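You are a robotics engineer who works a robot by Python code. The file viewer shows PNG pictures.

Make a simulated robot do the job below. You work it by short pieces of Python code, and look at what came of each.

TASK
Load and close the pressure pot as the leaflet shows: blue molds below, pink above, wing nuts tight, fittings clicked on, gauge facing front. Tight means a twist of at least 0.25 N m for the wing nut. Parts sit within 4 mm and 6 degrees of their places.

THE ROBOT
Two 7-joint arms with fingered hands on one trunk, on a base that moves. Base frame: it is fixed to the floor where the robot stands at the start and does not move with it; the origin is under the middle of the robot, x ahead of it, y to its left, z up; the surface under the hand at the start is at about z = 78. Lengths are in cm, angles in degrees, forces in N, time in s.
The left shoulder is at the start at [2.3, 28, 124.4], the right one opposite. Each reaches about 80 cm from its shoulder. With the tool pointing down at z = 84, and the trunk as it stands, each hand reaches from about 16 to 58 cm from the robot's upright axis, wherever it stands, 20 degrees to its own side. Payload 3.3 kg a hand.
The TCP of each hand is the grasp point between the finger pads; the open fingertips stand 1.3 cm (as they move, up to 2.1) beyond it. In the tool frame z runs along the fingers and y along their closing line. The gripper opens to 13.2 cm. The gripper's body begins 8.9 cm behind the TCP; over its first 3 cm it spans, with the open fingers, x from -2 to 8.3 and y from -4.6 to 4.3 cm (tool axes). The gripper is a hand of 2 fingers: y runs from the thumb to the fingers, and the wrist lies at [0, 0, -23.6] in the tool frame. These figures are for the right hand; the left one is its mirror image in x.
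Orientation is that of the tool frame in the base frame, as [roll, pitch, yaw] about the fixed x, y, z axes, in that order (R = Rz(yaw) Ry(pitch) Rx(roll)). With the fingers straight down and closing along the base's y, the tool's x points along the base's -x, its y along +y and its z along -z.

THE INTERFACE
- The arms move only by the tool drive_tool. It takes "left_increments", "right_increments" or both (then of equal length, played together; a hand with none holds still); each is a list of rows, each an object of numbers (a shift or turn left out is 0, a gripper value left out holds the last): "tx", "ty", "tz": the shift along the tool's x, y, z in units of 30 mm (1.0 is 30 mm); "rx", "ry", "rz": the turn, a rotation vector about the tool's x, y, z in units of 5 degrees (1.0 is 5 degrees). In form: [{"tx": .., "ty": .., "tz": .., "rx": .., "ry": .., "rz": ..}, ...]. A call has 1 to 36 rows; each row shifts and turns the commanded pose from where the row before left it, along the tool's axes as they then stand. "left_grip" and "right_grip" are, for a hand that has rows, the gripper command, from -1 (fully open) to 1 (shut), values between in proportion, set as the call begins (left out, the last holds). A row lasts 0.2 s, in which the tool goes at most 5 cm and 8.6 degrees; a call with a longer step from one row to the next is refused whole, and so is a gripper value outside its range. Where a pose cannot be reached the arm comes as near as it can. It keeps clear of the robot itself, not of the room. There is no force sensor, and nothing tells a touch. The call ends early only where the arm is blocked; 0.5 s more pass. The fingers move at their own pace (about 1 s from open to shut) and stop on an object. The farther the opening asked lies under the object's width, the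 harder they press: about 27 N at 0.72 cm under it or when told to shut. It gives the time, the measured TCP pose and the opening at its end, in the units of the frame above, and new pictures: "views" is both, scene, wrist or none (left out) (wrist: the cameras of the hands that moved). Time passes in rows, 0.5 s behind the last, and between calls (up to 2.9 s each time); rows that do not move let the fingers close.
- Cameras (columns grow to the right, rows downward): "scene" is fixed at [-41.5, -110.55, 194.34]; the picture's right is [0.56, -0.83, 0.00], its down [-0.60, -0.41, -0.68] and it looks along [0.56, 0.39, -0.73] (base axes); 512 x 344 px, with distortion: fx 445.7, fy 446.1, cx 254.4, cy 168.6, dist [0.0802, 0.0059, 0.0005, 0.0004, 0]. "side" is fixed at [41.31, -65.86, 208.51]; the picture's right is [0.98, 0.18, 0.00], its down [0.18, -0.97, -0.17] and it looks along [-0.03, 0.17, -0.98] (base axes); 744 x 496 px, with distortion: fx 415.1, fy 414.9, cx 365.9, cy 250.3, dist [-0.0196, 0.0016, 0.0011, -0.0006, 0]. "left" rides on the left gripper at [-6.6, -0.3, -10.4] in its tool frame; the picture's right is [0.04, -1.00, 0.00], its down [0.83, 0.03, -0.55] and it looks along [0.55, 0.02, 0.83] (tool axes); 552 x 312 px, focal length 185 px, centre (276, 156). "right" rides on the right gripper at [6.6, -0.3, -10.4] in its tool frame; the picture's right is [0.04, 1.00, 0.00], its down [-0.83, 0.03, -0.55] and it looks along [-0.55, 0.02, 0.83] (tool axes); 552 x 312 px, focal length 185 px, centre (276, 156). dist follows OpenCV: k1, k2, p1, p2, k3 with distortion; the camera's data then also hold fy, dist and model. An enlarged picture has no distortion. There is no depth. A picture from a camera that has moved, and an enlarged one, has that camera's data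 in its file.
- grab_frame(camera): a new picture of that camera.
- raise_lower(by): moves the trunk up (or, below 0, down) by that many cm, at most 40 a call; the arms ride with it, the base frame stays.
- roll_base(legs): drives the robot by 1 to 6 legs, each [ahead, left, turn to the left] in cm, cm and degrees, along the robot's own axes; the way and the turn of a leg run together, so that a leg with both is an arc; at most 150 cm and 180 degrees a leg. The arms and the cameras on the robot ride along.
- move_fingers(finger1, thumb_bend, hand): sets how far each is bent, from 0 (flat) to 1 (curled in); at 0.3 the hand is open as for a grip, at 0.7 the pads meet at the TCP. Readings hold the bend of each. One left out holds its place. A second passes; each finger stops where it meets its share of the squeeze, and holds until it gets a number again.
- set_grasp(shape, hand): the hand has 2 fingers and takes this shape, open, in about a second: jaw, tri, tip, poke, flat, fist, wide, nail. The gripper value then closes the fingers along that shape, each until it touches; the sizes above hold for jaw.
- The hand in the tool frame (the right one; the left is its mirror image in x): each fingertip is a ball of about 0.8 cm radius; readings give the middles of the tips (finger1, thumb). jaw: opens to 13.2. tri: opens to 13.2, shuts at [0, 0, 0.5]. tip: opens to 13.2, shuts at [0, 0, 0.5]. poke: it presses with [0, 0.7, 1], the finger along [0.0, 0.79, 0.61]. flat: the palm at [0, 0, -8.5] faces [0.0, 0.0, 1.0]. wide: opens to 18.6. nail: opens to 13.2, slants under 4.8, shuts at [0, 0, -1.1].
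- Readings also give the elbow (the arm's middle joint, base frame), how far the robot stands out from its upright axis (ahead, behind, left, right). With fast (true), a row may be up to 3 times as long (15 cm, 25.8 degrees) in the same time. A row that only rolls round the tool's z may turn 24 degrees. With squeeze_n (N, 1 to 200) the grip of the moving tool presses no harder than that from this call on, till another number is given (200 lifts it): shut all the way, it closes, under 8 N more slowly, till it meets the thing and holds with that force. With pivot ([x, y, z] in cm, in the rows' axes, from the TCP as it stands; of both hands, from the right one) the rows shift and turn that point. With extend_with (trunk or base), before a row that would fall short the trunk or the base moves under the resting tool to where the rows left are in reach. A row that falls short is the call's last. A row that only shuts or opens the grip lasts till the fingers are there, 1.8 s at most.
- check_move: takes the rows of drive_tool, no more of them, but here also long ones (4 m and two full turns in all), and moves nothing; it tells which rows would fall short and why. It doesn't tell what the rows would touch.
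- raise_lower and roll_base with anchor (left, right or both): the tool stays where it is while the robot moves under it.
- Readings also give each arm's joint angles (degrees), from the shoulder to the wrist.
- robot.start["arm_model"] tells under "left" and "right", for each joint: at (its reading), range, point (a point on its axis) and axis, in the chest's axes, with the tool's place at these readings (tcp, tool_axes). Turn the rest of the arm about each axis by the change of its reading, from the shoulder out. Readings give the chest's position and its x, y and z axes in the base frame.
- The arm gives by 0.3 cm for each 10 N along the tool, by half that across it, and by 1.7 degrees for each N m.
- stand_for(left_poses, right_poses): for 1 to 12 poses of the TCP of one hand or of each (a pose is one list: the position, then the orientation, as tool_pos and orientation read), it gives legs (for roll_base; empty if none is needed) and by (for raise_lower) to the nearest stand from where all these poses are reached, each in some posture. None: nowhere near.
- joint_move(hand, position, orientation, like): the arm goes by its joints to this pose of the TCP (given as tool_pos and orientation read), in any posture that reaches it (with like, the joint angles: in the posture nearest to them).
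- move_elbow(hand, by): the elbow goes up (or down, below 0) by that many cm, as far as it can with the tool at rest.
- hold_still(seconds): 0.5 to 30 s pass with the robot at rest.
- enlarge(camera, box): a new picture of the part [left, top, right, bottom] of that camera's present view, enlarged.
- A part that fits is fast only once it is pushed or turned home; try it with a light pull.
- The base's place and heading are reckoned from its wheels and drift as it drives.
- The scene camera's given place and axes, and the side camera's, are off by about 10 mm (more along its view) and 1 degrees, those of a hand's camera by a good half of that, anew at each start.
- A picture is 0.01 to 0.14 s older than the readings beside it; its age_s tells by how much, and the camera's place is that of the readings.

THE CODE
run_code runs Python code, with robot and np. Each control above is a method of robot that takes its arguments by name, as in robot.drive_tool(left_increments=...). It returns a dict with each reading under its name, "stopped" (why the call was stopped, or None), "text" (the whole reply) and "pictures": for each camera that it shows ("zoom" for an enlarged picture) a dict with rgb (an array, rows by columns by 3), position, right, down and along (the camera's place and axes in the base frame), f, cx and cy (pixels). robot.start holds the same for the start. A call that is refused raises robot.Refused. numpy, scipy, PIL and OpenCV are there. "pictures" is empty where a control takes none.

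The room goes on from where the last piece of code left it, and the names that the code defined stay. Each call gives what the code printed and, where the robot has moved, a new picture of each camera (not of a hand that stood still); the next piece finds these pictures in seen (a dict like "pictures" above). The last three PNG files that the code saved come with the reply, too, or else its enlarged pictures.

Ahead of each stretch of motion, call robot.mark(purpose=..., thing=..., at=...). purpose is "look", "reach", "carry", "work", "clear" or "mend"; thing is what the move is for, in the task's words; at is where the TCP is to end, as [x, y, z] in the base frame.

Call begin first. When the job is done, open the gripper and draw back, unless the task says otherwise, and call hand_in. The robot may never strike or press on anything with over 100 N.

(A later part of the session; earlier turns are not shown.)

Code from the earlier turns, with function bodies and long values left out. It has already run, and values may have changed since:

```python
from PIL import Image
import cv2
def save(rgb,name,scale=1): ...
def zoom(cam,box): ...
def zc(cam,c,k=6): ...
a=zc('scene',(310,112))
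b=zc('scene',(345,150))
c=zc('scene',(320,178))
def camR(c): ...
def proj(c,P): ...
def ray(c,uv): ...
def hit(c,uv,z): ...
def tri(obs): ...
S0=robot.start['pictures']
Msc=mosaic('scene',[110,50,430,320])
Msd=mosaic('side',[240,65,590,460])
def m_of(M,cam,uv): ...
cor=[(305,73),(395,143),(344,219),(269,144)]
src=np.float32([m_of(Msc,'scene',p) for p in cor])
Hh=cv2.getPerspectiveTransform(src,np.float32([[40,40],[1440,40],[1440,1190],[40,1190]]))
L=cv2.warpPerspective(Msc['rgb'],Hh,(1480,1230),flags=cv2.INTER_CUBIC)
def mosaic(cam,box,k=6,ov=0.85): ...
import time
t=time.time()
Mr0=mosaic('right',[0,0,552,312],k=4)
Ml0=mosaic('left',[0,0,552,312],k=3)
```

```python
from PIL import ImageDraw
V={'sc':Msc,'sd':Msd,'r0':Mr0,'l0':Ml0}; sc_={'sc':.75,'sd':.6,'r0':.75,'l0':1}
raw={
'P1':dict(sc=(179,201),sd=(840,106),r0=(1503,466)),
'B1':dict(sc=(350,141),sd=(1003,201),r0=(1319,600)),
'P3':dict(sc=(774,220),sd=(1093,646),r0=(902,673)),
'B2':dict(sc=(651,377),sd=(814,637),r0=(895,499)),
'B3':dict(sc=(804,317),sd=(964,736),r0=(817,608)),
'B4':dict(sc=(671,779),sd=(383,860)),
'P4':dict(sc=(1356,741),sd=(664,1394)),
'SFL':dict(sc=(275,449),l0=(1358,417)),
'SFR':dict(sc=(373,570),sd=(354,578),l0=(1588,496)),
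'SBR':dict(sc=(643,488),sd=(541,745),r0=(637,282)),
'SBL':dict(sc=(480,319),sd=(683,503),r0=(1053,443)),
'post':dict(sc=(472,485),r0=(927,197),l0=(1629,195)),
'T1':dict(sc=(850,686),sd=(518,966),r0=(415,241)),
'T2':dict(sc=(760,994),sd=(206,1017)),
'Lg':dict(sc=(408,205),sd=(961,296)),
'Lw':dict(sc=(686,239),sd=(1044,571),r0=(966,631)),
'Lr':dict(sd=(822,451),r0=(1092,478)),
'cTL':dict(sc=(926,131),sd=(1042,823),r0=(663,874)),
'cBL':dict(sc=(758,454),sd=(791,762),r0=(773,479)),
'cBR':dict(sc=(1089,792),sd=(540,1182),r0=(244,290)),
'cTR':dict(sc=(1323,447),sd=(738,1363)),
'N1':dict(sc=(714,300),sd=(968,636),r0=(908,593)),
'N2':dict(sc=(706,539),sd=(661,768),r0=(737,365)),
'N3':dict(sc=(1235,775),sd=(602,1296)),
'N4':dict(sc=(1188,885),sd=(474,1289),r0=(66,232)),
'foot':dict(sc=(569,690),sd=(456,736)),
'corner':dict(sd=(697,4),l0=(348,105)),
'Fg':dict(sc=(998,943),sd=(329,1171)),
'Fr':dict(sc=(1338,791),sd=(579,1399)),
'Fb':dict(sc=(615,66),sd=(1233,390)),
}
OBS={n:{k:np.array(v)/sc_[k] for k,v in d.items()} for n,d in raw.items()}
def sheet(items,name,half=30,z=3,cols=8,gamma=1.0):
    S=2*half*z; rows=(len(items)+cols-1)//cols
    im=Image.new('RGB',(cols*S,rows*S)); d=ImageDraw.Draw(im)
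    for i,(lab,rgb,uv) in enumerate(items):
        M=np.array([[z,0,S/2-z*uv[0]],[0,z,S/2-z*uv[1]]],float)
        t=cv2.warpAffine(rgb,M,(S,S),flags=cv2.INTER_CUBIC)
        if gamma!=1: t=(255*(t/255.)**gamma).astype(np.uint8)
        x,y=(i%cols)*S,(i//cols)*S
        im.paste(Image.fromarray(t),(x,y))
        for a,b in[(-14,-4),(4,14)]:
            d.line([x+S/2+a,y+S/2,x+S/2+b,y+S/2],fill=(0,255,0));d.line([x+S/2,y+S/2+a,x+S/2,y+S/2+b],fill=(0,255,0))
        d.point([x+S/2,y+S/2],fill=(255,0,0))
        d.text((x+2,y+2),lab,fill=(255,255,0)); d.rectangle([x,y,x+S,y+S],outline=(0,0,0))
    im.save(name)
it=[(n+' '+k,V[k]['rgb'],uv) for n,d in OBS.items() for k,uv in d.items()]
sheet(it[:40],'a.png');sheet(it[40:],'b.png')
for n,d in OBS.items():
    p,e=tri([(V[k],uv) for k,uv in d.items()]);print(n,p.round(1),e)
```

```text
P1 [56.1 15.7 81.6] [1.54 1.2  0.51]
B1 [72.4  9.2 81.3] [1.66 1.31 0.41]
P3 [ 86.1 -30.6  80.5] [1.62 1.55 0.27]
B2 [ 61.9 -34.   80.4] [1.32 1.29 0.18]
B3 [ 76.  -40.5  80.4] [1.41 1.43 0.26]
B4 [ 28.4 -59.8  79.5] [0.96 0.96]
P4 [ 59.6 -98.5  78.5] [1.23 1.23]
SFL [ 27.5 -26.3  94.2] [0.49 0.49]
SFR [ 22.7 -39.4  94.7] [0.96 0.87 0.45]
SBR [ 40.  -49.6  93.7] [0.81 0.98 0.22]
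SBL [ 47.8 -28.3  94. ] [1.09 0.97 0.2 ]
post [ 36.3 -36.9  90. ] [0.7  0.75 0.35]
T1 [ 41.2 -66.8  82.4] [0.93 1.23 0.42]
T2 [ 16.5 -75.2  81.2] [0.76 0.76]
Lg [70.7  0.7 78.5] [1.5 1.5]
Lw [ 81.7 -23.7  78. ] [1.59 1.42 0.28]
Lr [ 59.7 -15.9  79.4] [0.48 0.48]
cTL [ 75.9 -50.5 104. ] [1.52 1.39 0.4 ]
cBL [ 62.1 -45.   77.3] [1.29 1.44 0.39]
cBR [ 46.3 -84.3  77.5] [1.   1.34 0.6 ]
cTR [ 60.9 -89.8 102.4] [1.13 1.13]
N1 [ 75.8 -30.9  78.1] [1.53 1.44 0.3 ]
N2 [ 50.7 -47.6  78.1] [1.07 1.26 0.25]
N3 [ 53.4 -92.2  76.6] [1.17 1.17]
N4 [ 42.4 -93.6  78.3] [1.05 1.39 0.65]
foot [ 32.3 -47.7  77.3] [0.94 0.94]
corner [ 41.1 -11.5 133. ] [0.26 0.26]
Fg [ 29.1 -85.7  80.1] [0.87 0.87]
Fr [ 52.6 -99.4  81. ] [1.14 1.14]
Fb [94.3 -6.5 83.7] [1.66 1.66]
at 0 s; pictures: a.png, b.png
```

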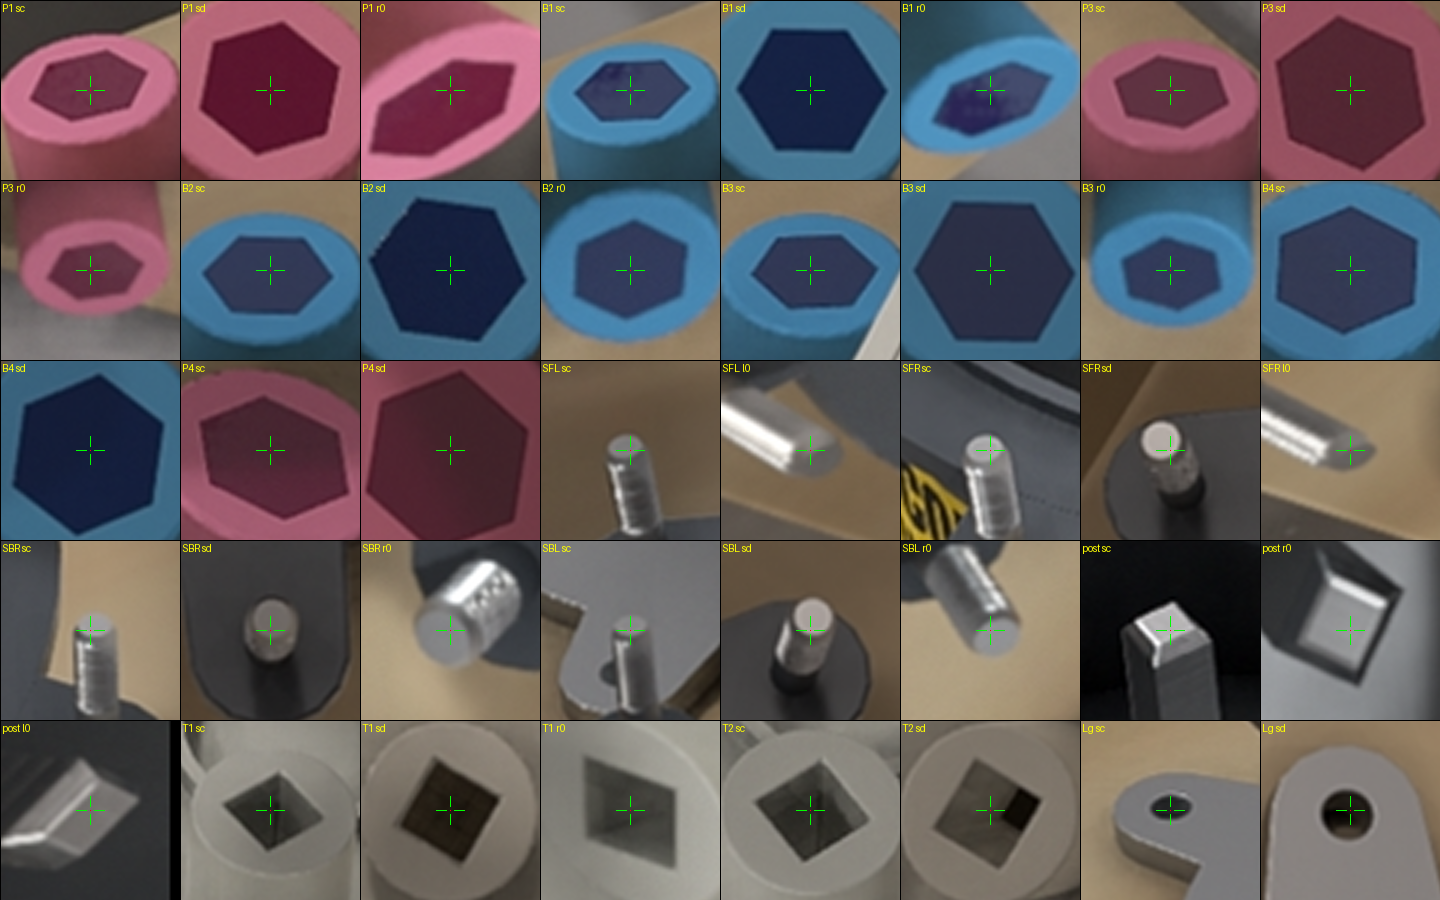

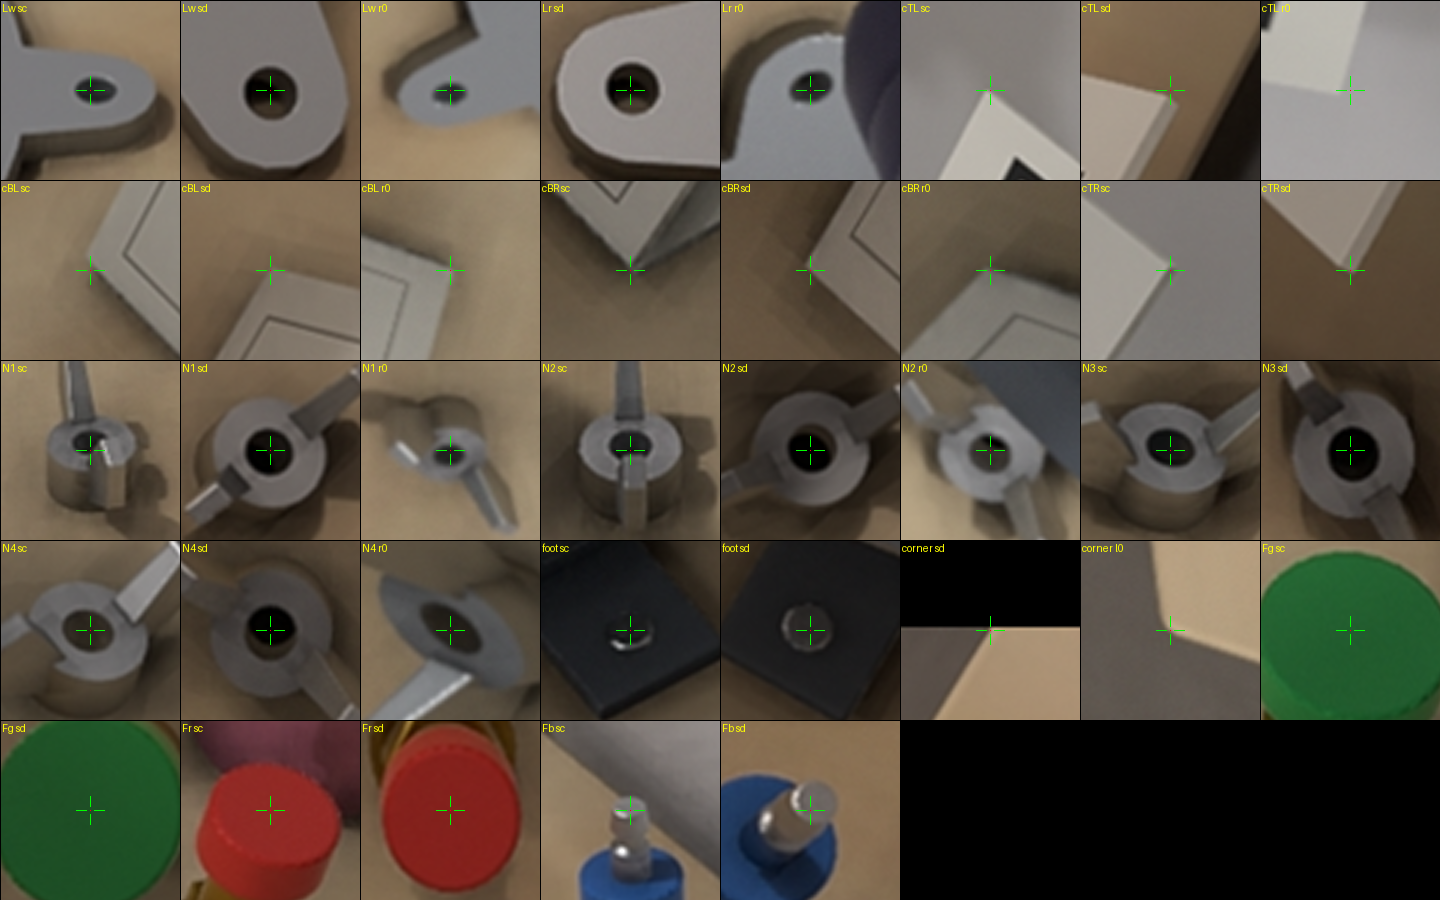

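```python
cor={('P1','sc'):(-2,-5),('P1','sd'):(-1,-2),('P1','r0'):(-7,18),('B1','sc'):(2,0),('B1','sd'):(2,1),('B1','r0'):(2,8),('P3','sc'):(2,1),('P3','sd'):(1,3),('P3','r0'):(5,1),
('B2','sc'):(-2,5),('B2','sd'):(-2,0),('B2','r0'):(1,0),('B3','sc'):(5,2),('B3','sd'):(4,1),('B3','r0'):(2,3),('B4','sc'):(-3,0),('B4','sd'):(-1,4),('P4','sc'):(4,7),('P4','sd'):(-3,8),
('SFL','sc'):(-4,-3),('SFL','l0'):(4,1),('SFR','sc'):(-5,-2),('SFR','sd'):(-9,-11),('SFR','l0'):(0,1),('SBR','sc'):(5,-4),('SBR','sd'):(1,-13),('SBR','r0'):(-4,9),('SBL','sc'):(2,-4),('SBL','sd'):(3,-12),('SBL','r0'):(4,6),
('post','sc'):(-4,-6),('post','r0'):(-6,0),('post','l0'):(10,4),('T1','sc'):(3,1),('T1','sd'):(0,1),('T1','r0'):(0,1),('T2','sc'):(3,0),('T2','sd'):(-3,4),('Lg','sc'):(1,-4),('Lg','sd'):(-2,4),
('Lw','sc'):(6,0),('Lw','sd'):(1,3),('Lw','r0'):(0,3),('Lr','sd'):(2,-2),('Lr','r0'):(1,-3),('cTL','sc'):(-3,0),('cTL','sd'):(-4,7),('cTL','r0'):(-8,5),('cBL','sc'):(-3,-7),('cBL','sd'):(2,0),('cBL','r0'):(2,-4),('cBR','sc'):(-1,-7),('cBR','sd'):(0,-6),('cBR','r0'):(2,-2),('cTR','sc'):(-1,-3),('cTR','sd'):(-6,-3),
('N1','sc'):(1,-6),('N1','sd'):(0,2),('N1','r0'):(-1,3),('N2','sc'):(0,-5),('N2','sd'):(2,-1),('N2','r0'):(0,2),('N3','sc'):(1,-3),('N3','sd'):(3,3),('N4','sc'):(-2,0),('N4','sd'):(1,3),('N4','r0'):(1,-2),('foot','sc'):(0,-1),('foot','sd'):(-3,-3),('Fg','sc'):(-2,-8),('Fg','sd'):(0,4),('Fr','sc'):(0,0),('Fr','sd'):(1,9),('Fb','sc'):(0,-4),('Fb','sd'):(6,-8)}
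for (n,k),d in cor.items(): OBS[n][k]=OBS[n][k]+np.array(d)/3
del OBS['corner']
from scipy.spatial.transform import Rotation as Rot
from scipy.optimize import least_squares
def Rrpy(o): return Rot.from_euler('xyz',o,degrees=True).as_matrix()
def pose(r,h): return np.array(r[h+'_tool_pos'],float),Rrpy(r[h+'_orientation'])
st=robot.start
tips={}
for h in('left','right'):
    p,R=pose(st,h)
    for i,t in enumerate(st[h+'_fingertips']): tips[h[0]+str(i)]=p+R@np.array(t)
it=[]
for n,P in tips.items():
    for k in V:
        if k[0] in 'rl' and k[0]!=n[0]: continue
        uv=proj(V[k],P)
        if 0<uv[0]<V[k]['rgb'].shape[1] and 0<uv[1]<V[k]['rgb'].shape[0]:
            it.append((n+' '+k+' %.0f %.0f r=%.1f'%(*uv,0.8*V[k]['f']/((P-V[k]['position'])@V[k]['along'])),V[k]['rgb'],uv))
sheet(it,'a.png',half=90,z=2,cols=4,gamma=0.6)
print([i[0] for i in it])
```

```text
['l0 l0 508 455 r=34.5', 'l1 sc 157 218 r=14.6', 'l1 sd 965 271 r=18.2', 'l1 l0 1158 431 r=35.3', 'r0 sc 572 313 r=15.6', 'r0 sd 966 827 r=19.3', 'r0 r0 1529 611 r=45.7', 'r1 sc 804 417 r=16.2', 'r1 sd 901 1170 r=19.8', 'r1 r0 675 580 r=47.1']
at 0 s; pictures: a.png
```

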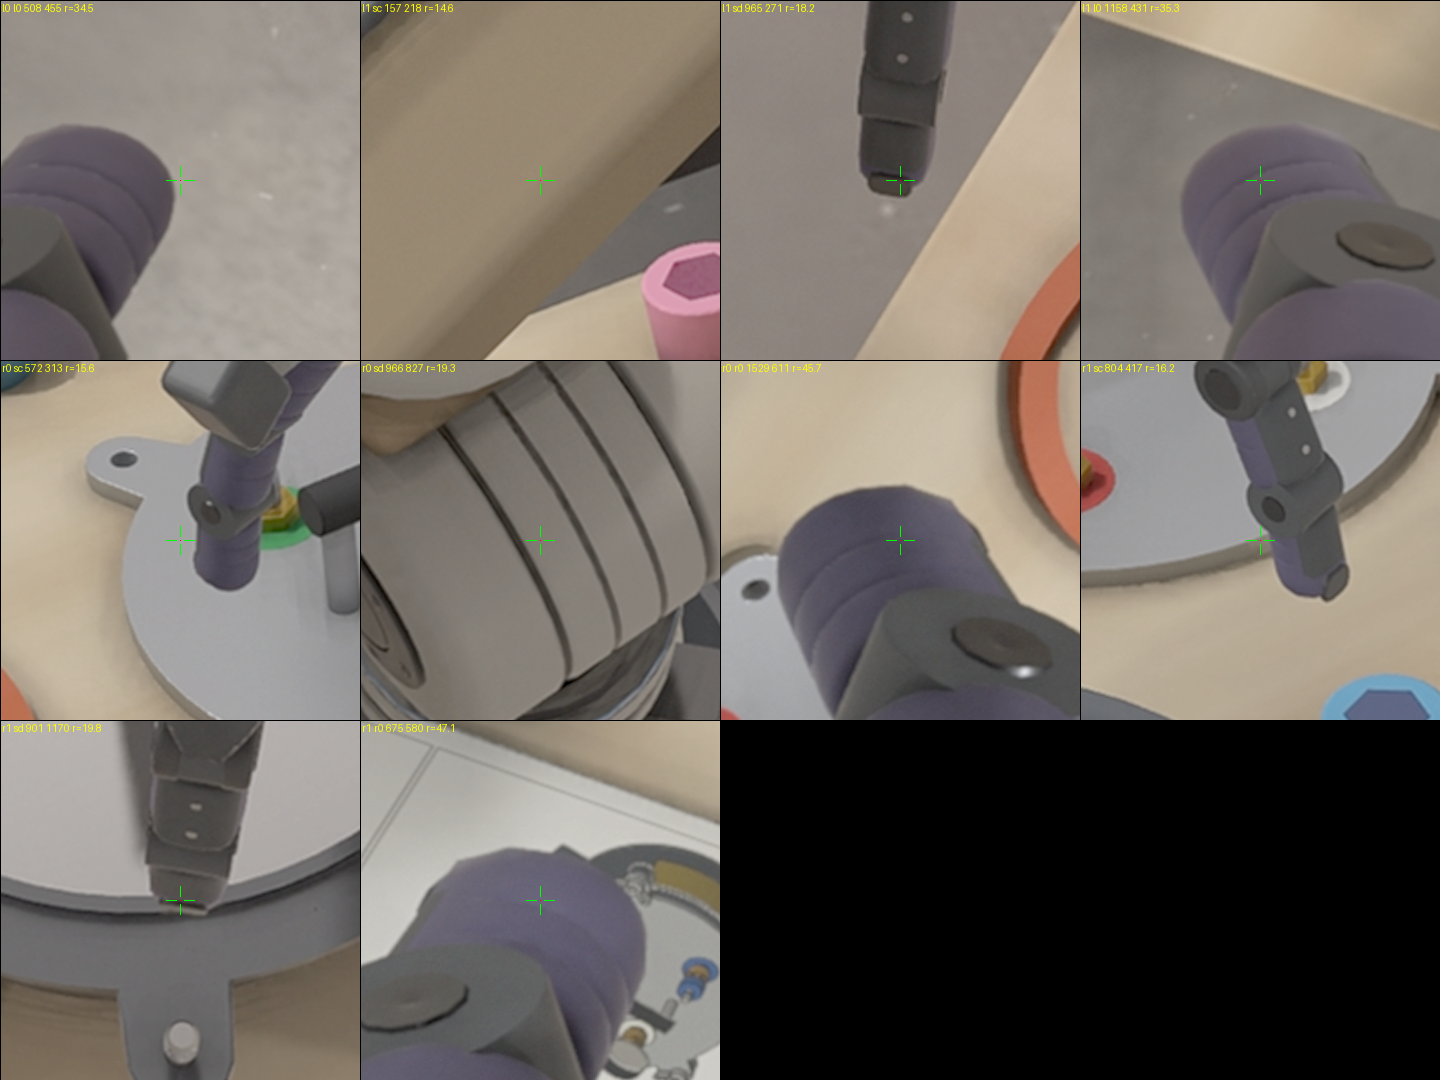

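```python
tc={('l0','l0'):(-80,20),('l1','sd'):(-5,-20),('l1','l0'):(0,23),('r0','sc'):(47,18),('r0','r0'):(-24,43),('r1','sc'):(48,26),('r1','sd'):(7,-27),('r1','r0'):(9,47)}
Msc['name']='scene';Msd['name']='side'
for k in V: V[k]['stand']=0
KNOWN=[(k,tips[n],proj(V[k],tips[n])+np.array(d)/2,(4 if k[0]=='s' else 8)) for (n,k),d in tc.items()]
GROUPS=[['P1','B1','P3','B2','B3','B4','P4'],['SFL','SFR','SBR','SBL'],['T1','T2'],['Lg','Lw','Lr'],['cTL','cTR'],['cBL','cBR'],['N1','N2','N3','N4']]
SIG={}
CAL={c:np.zeros(7) for c in('scene','side','left','right')}; STD={0:np.zeros(3)}; PV={}; PT={}
def Rz(a): return Rot.from_euler('z',a,degrees=True).as_matrix()
def b2w(P,s):
    s=STD[s] if not isinstance(s,np.ndarray) else s
    c=np.array([40,-40,0.]); return (np.asarray(P,float)-c)@Rz(s[2]).T+c+np.array([s[0],s[1],0])
def w2b(P,s):
    s=STD[s] if not isinstance(s,np.ndarray) else s
    c=np.array([40,-40,0.]); return (np.asarray(P,float)-c-np.array([s[0],s[1],0]))@Rz(s[2])+c
def fix(v,cal=None,std=None,pv=None,world=True):
    c=(cal or CAL)[v['name']]; R=camR(v); U,_,Wt=np.linalg.svd(R); R=U@Wt
    if pv is not None: c=c+np.r_[pv,0]
    p=np.array(v['position'])+c[:3]@R; R=Rot.from_rotvec(c[3:6],degrees=True).as_matrix()@R
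    if v['name'] in('left','right') and world:
        s=(std or STD)[v['stand']]; p=b2w(p,s); R=R@Rz(s[2]).T
    o=dict(v); o.update(position=p,right=R[0],down=R[1],along=R[2])
    o['f']=v['f']*(1+c[6]); 
    if 'fy' in v: o['fy']=v['fy']*(1+c[6])
    return o
ZFIX=[]
def BA(verbose=True):
    names=[n for n in OBS if len(OBS[n])>=2 or n in PT]
    used=set(k for n in names for k in OBS[n])|set(k for k,*_ in KNOWN)
    hv=[k for k in V if k in used and V[k]['name'] in('left','right')]
    stands=[s for s in STD if s!=0]
    for n in names:
        if n not in PT: PT[n]=tri([(fix(V[k]),uv) for k,uv in OBS[n].items()])[0]
    x0=np.concatenate([CAL[c] for c in CAL]+[STD[s] for s in stands]+[PV.get(k,np.zeros(6)) for k in hv]+[PT[n] for n in names])
    byv={k:[(i,OBS[n][k],SIG.get((n,k),SIG.get(n,0.8 if V[k]['name'][0]=='s' else 1.2))) for i,n in enumerate(names) if k in OBS[n]] for k in used}
    byv={k:(np.array([a[0] for a in l],int),np.array([a[1] for a in l]).reshape(-1,2),np.array([a[2] for a in l])) for k,l in byv.items()}
    G=[[names.index(n) for n in g if n in names] for g in GROUPS]
    def un(x):
        i=0;cal={}
        for c in CAL: cal[c]=x[i:i+7];i+=7
        std={0:np.zeros(3)}
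        for s in stands: std[s]=x[i:i+3];i+=3
        pv={}
        for k in hv: pv[k]=x[i:i+6];i+=6
        return cal,std,pv,x[i:].reshape(-1,3)
    def res(x,rep=False):
        cal,std,pv,P=un(x);r=[]
        F={k:fix(V[k],cal,std,pv.get(k)) for k in used}
        for k in sorted(used):
            idx,uv,sg=byv[k]
            if len(idx):
                e=(proj(F[k],P[idx])-uv); r.append((e/sg[:,None]).ravel())
                if rep:
                    bad=[(names[i],ee.round(1).tolist()) for i,ee,s in zip(idx,e,sg) if np.linalg.norm(ee)>2.5*s]
                    print(k,len(idx),'rms %.2f'%np.sqrt((e**2).mean()),bad)
        for k,Pk,uv,sg in KNOWN:
            if V[k]['name'] in('left','right'): e=proj(fix(V[k],cal,std,None,False),Pk)-uv
            else: e=proj(F[k],Pk)-uv
            r.append(e/sg)
            if rep: print('known',k,e.round(1))
        for g in G:
            if len(g)>1: r.append((P[g,2]-P[g,2].mean())/0.03)
        for n,zz,sg in ZFIX: r.append([(P[names.index(n),2]-zz)/sg])
        for c in cal: r.append(cal[c]/(np.array([1,1,1.5,1,1,1,.003]) if c[0]=='s' else np.array([.5,.5,.7,.6,.6,.6,.003])))
        for s in stands: r.append(std[s]/np.array([2,2,2]))
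        for k in hv: r.append(pv[k]/np.array([.04,.04,.04,.1,.1,.1]))
        return np.concatenate(r)
    s=least_squares(res,x0,loss='soft_l1',f_scale=2.0,x_scale='jac')
    cal,std,pv,P=un(s.x);CAL.update(cal);STD.update(std);PV.update(pv)
    for n,p in zip(names,P): PT[n]=p
    if verbose:
        res(s.x,True)
        sd=np.sqrt(np.diag(np.linalg.pinv(s.jac.T@s.jac)))
        for i,c in enumerate(CAL): print(c,CAL[c].round(3),sd[7*i:7*i+6].round(2))
        for t in stands: print('stand',t,STD[t].round(2))
    return s
s=BA()
for n in PT: print(n,PT[n].round(2))
```

```text
l0 3 rms 0.44 []
r0 17 rms 0.39 []
sc 28 rms 0.30 []
sd 27 rms 0.27 []
known l0 [ 3.9 -2.1]
known sd [-0.7 -2.3]
known l0 [-0.1 -1.5]
known sc [1.3 1.4]
known r0 [-2.2 -2.4]
known sc [ 0.6 -0.6]
known sd [ 0.4 -3.6]
known r0 [-2.8  0.7]
scene [ 0.341 -0.335  0.596 -0.177  0.642  0.396  0.002] [0.42 0.21 0.65 0.08 0.15 0.16]
side [ 0.011  0.484 -0.602  0.113  0.105 -0.433 -0.   ] [0.36 0.21 0.49 0.1  0.18 0.21]
left [ 0.462 -0.239  0.674  0.052  0.196  0.272  0.   ] [0.14 0.14 0.18 0.34 0.27 0.26]
right [ 0.17  -0.417 -0.267  0.21   0.191 -0.26   0.001] [0.08 0.09 0.14 0.16 0.16 0.2 ]
P1 [56.25 16.51 81.37]
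B1 [72.41  9.64 81.36]
P3 [ 85.27 -30.63  81.36]
B2 [ 61.16 -34.07  81.36]
B3 [ 75.26 -40.46  81.36]
B4 [ 27.85 -59.87  81.36]
P4 [ 58.3  -97.92  81.36]
SFL [ 27.63 -25.21  94.58]
SFR [ 22.59 -38.96  94.61]
SBR [ 39.59 -49.42  94.6 ]
SBL [ 47.33 -28.26  94.6 ]
post [ 36.07 -36.13  90.36]
T1 [ 40.75 -66.55  83.34]
T2 [ 16.17 -75.23  83.35]
Lg [70.28  0.87 78.96]
Lw [ 81.   -23.88  78.96]
Lr [ 59.82 -16.15  78.96]
cTL [ 75.16 -50.42 104.62]
cBL [ 61.27 -44.88  78.62]
cBR [ 45.73 -83.69  78.63]
cTR [ 59.64 -89.29 104.6 ]
N1 [ 74.92 -31.1   79.36]
N2 [ 50.07 -47.49  79.37]
N3 [ 52.4  -91.72  79.37]
N4 [ 41.88 -93.05  79.36]
foot [ 31.77 -47.8   78.87]
Fg [ 28.53 -85.45  82.73]
Fr [ 51.49 -98.82  83.86]
Fb [93.84 -6.17 84.26]
at 0 s; pictures: none, as the robot has not moved
```

```python
ZT=78.36
def FV(k): return fix(V[k],pv=PV.get(k))
def plane(c,o,ex,ey,half,ppc,lab='',gamma=1.0,grid=1.0,hy=None):
    hy=hy or half
    n=int(2*half*ppc);m=int(2*hy*ppc); a=(np.arange(n)-n/2)/ppc; b=(np.arange(m)-m/2)/ppc
    P=np.asarray(o,float)+a[None,:,None]*np.asarray(ex,float)-b[:,None,None]*np.asarray(ey,float)
    uv=proj(c,P).astype(np.float32)
    t=cv2.remap(c['rgb'],uv[...,0],uv[...,1],cv2.INTER_CUBIC)
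    if gamma!=1: t=(255*(t/255.)**gamma).astype(np.uint8)
    im=Image.fromarray(t); d=ImageDraw.Draw(im)
    if grid:
        for i in np.arange(-int(half/grid),int(half/grid)+1)*grid:
            for j in np.arange(-int(hy/grid),int(hy/grid)+1)*grid:
                x,y=n/2+i*ppc,m/2-j*ppc; s=5 if (i==0 and j==0) else (2 if (i==0 or j==0) else 1)
                col=(255,0,0) if (i==0 and j==0) else (0,255,0)
                d.line([x-s,y,x+s,y],fill=col);d.line([x,y-s,x,y+s],fill=col)
    d.text((3,3),lab,fill=(255,255,0))
    return im
def top(c,o,half,ppc,lab='',**k): return plane(c,o,[1,0,0],[0,1,0],half,ppc,lab,**k)
def prof(c,o,half,ppc,lab='',**k):
    d=np.asarray(o)-c['position']; ex=np.array([d[1],-d[0],0]);ex/=np.linalg.norm(ex)
    return plane(c,o,ex,[0,0,1],half,ppc,lab,**k)
def tile(ims,name,cols):
    w=max(i.width for i in ims);h=max(i.height for i in ims);rows=(len(ims)+cols-1)//cols
    o=Image.new('RGB',(w*cols,h*rows))
    for i,im in enumerate(ims): o.paste(im,((i%cols)*w,(i//cols)*h))
    o.save(name)
sc,sd,r0,l0=[FV(k) for k in('sc','sd','r0','l0')]
def at(n,z): return np.r_[PT[n][:2],z]
tile([top(sd,at('T1',ZT+0.6),9,40,'T1 z+.6'),top(sd,at('T2',ZT+0.6),9,40,'T2'),top(sd,at('T1',83.35),2,180,'T1 top',grid=.5),top(sd,at('T2',83.35),2,180,'T2 top',grid=.5)],'a.png',2)
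tile([top(sc,at('post',92.3),15,24,'pot sc',gamma=.6),top(sd,at('post',92.3),15,24,'pot sd',gamma=.6),top(r0,at('post',92.3),15,24,'pot r0',gamma=.6),top(r0,at('post',90.36),1.5,240,'post r0',gamma=.6,grid=.5)],'b.png',2)
tile([prof(sc,at('Fg',ZT+3),4,45,'Fg'),prof(sc,at('Fr',ZT+3),4,45,'Fr'),prof(sc,at('Fb',ZT+3),4,45,'Fb'),prof(sc,at('B4',ZT+3),4,45,'B4'),
prof(sc,at('N3',ZT+1),3,60,'N3'),prof(sc,at('N4',ZT+1),3,60,'N4'),prof(sc,at('SFL',93.6),3,60,'SFL',gamma=.6),prof(l0,at('SFR',93.6),3,60,'SFR l0',gamma=.6),
top(sd,at('N1',ZT+1.5),3,60,'N1'),top(sd,at('N2',ZT+1.5),3,60,'N2'),top(sd,at('N3',ZT+1.5),3,60,'N3'),top(sd,at('N4',ZT+1.5),3,60,'N4')],'c.png',4)
```

```text
at 0 s; pictures: a.png, b.png, c.png
```

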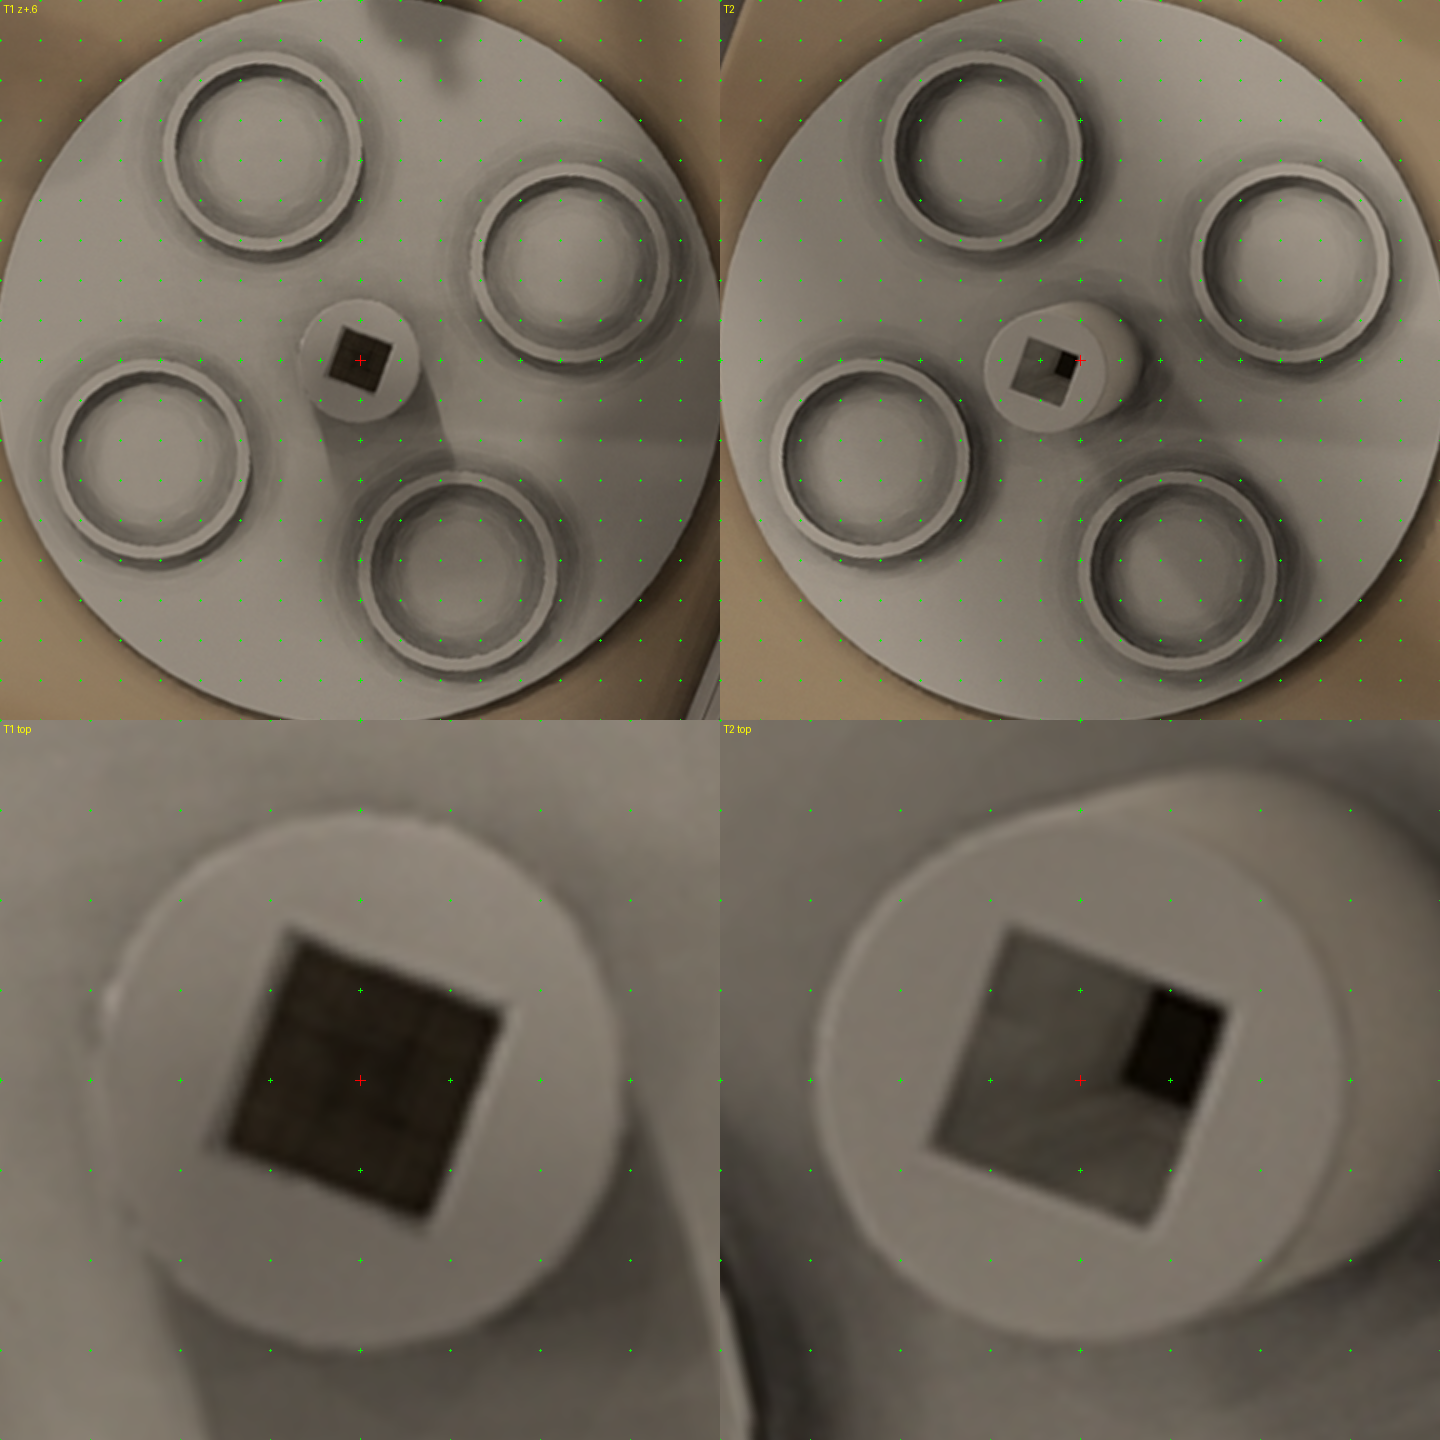

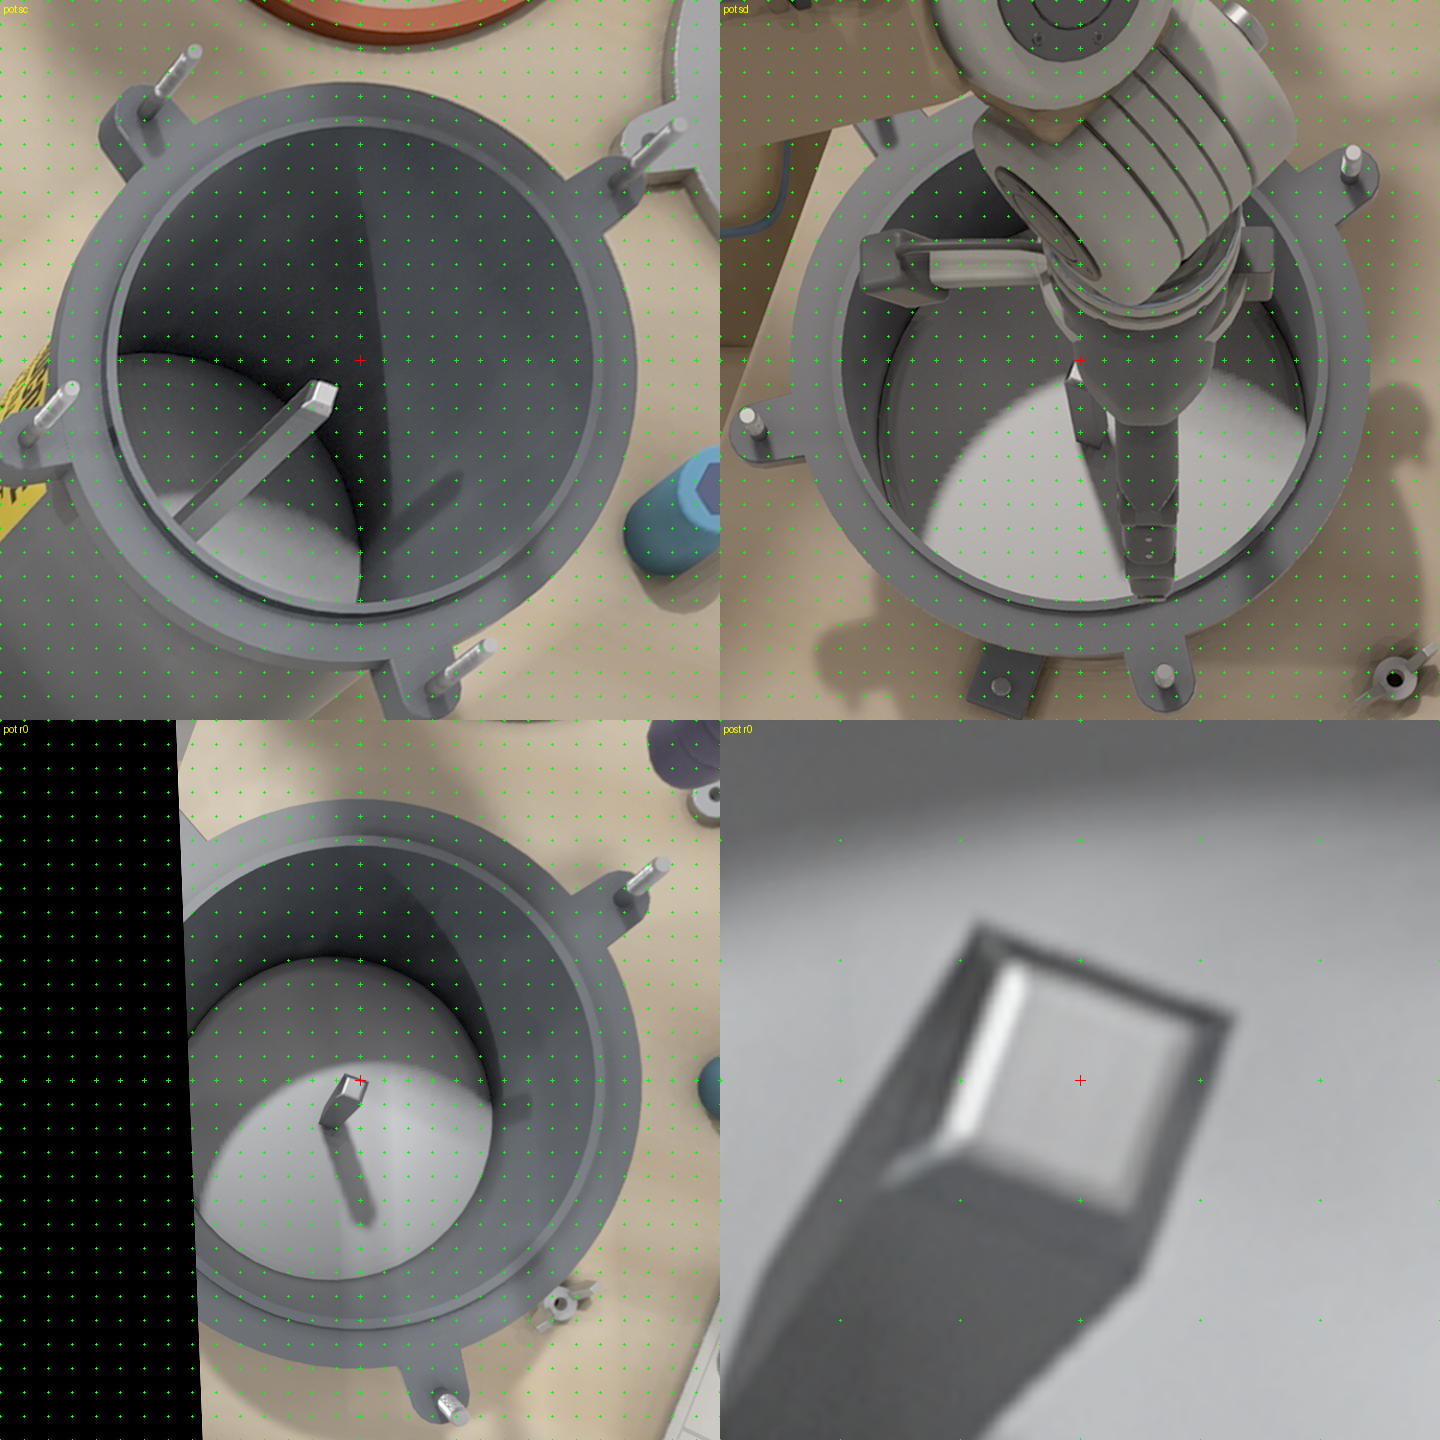

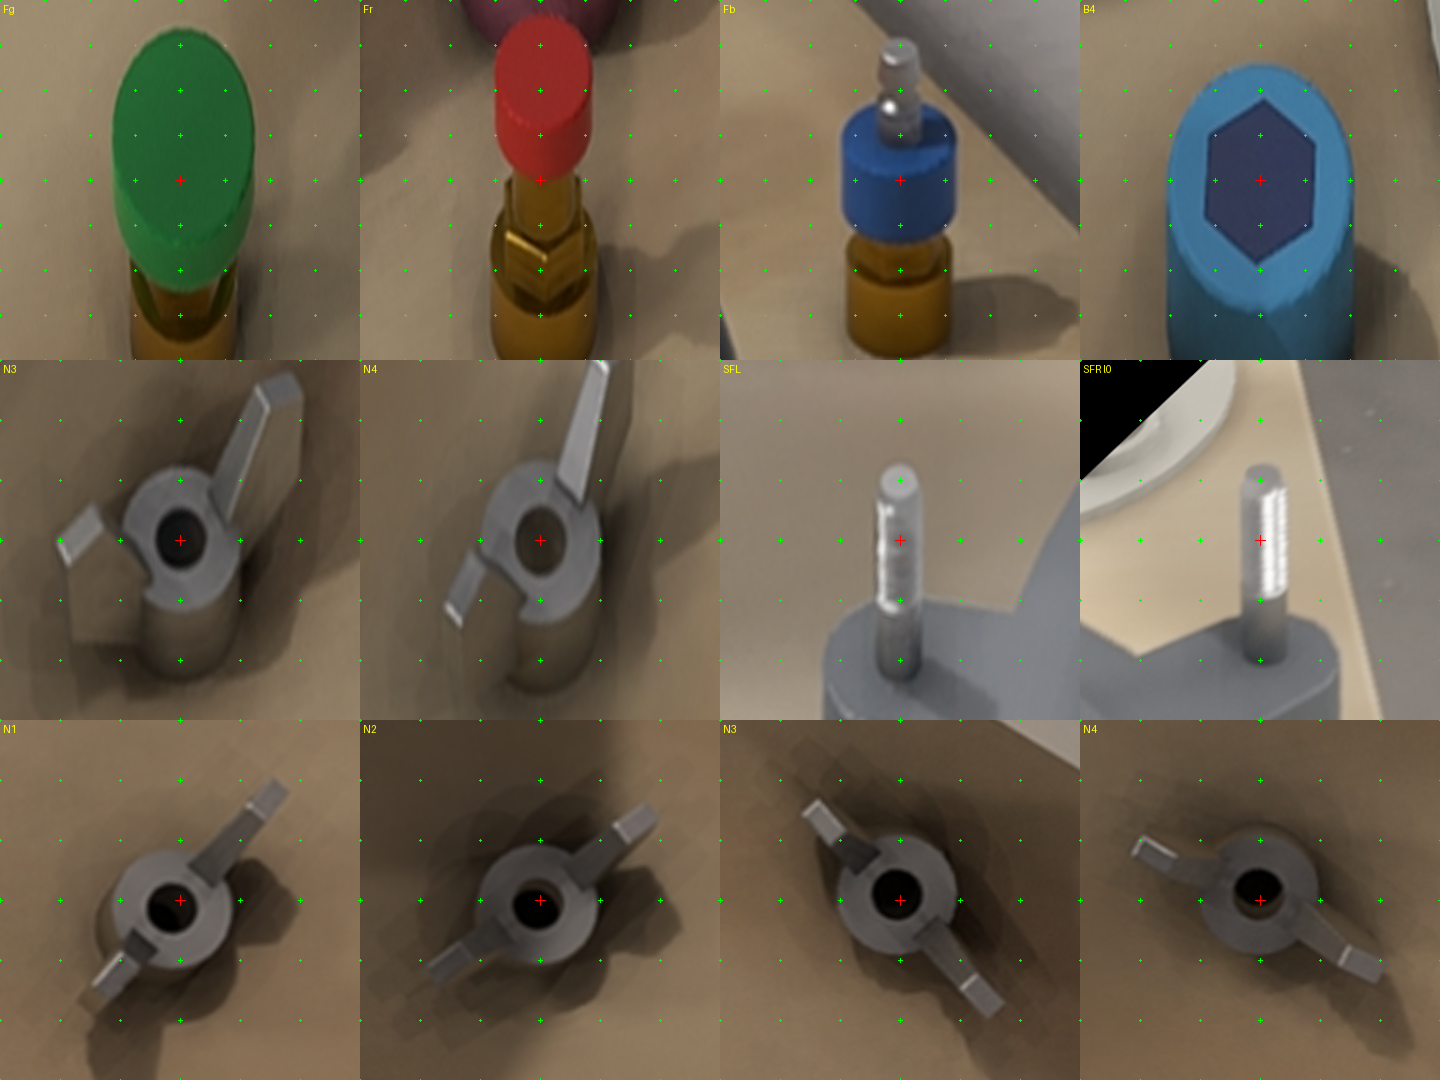

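```python
Ma=mosaic('scene',[0,0,256,344],k=3); Mb=mosaic('side',[140,0,450,260],k=4)
Ma['stand']=Mb['stand']=0
save(Ma['rgb'],'a.png');save(Mb['rgb'],'b.png')
p,R=pose(st,'right')
tile([plane(sc,p-R[:,2]*10,R[:,1],-R[:,2],12,26,'hand yz from sc',gamma=.6,hy=16),plane(sc,p-R[:,2]*10,-R[:,0],-R[:,2],12,26,'hand xz from sc',gamma=.6,hy=16)],'c.png',2)
for P in ([75.26,-40.46,81],[85.27,-30.63,81],[58.3,-97.9,81],[40.75,-66.55,82],[16.17,-75.23,82],[36,-36,82]):
    print(P,robot.stand_for(right_poses=[P+[180,0,180]])['text'])
print(robot.stand_for(left_poses=[[93,3.5,81,180,0,180]]))
```

```text
[75.26, -40.46, 81] legs: [[15.0, 0.0, 0.0], [0.0, 0.0, 30.0]]
by: -20.0
[85.27, -30.63, 81] legs: [[15.0, 0.0, 0.0], [0.0, 0.0, 60.0]]
by: -20.0
[58.3, -97.9, 81] legs: [[0.0, -52.5, 0.0], [0.0, 0.0, 15.0]]
by: -20.0
[40.75, -66.55, 82] legs: [[7.5, -7.5, 0.0]]
by: -10.0
[16.17, -75.23, 82] legs: [[7.5, -7.5, 0.0]]
by: 0.0
[36, -36, 82] legs: []
by: 0.0
{'stopped': None, 'text': 'legs: [[15.0, -7.5, 0.0], [0.0, 0.0, -60.0]]\nby: -20.0', 'legs': [[15.0, -7.5, 0.0], [0.0, 0.0, -60.0]], 'by': -20.0, 'pictures': {}}
at 0 s; pictures: scene, side, a.png, b.png, c.png
```

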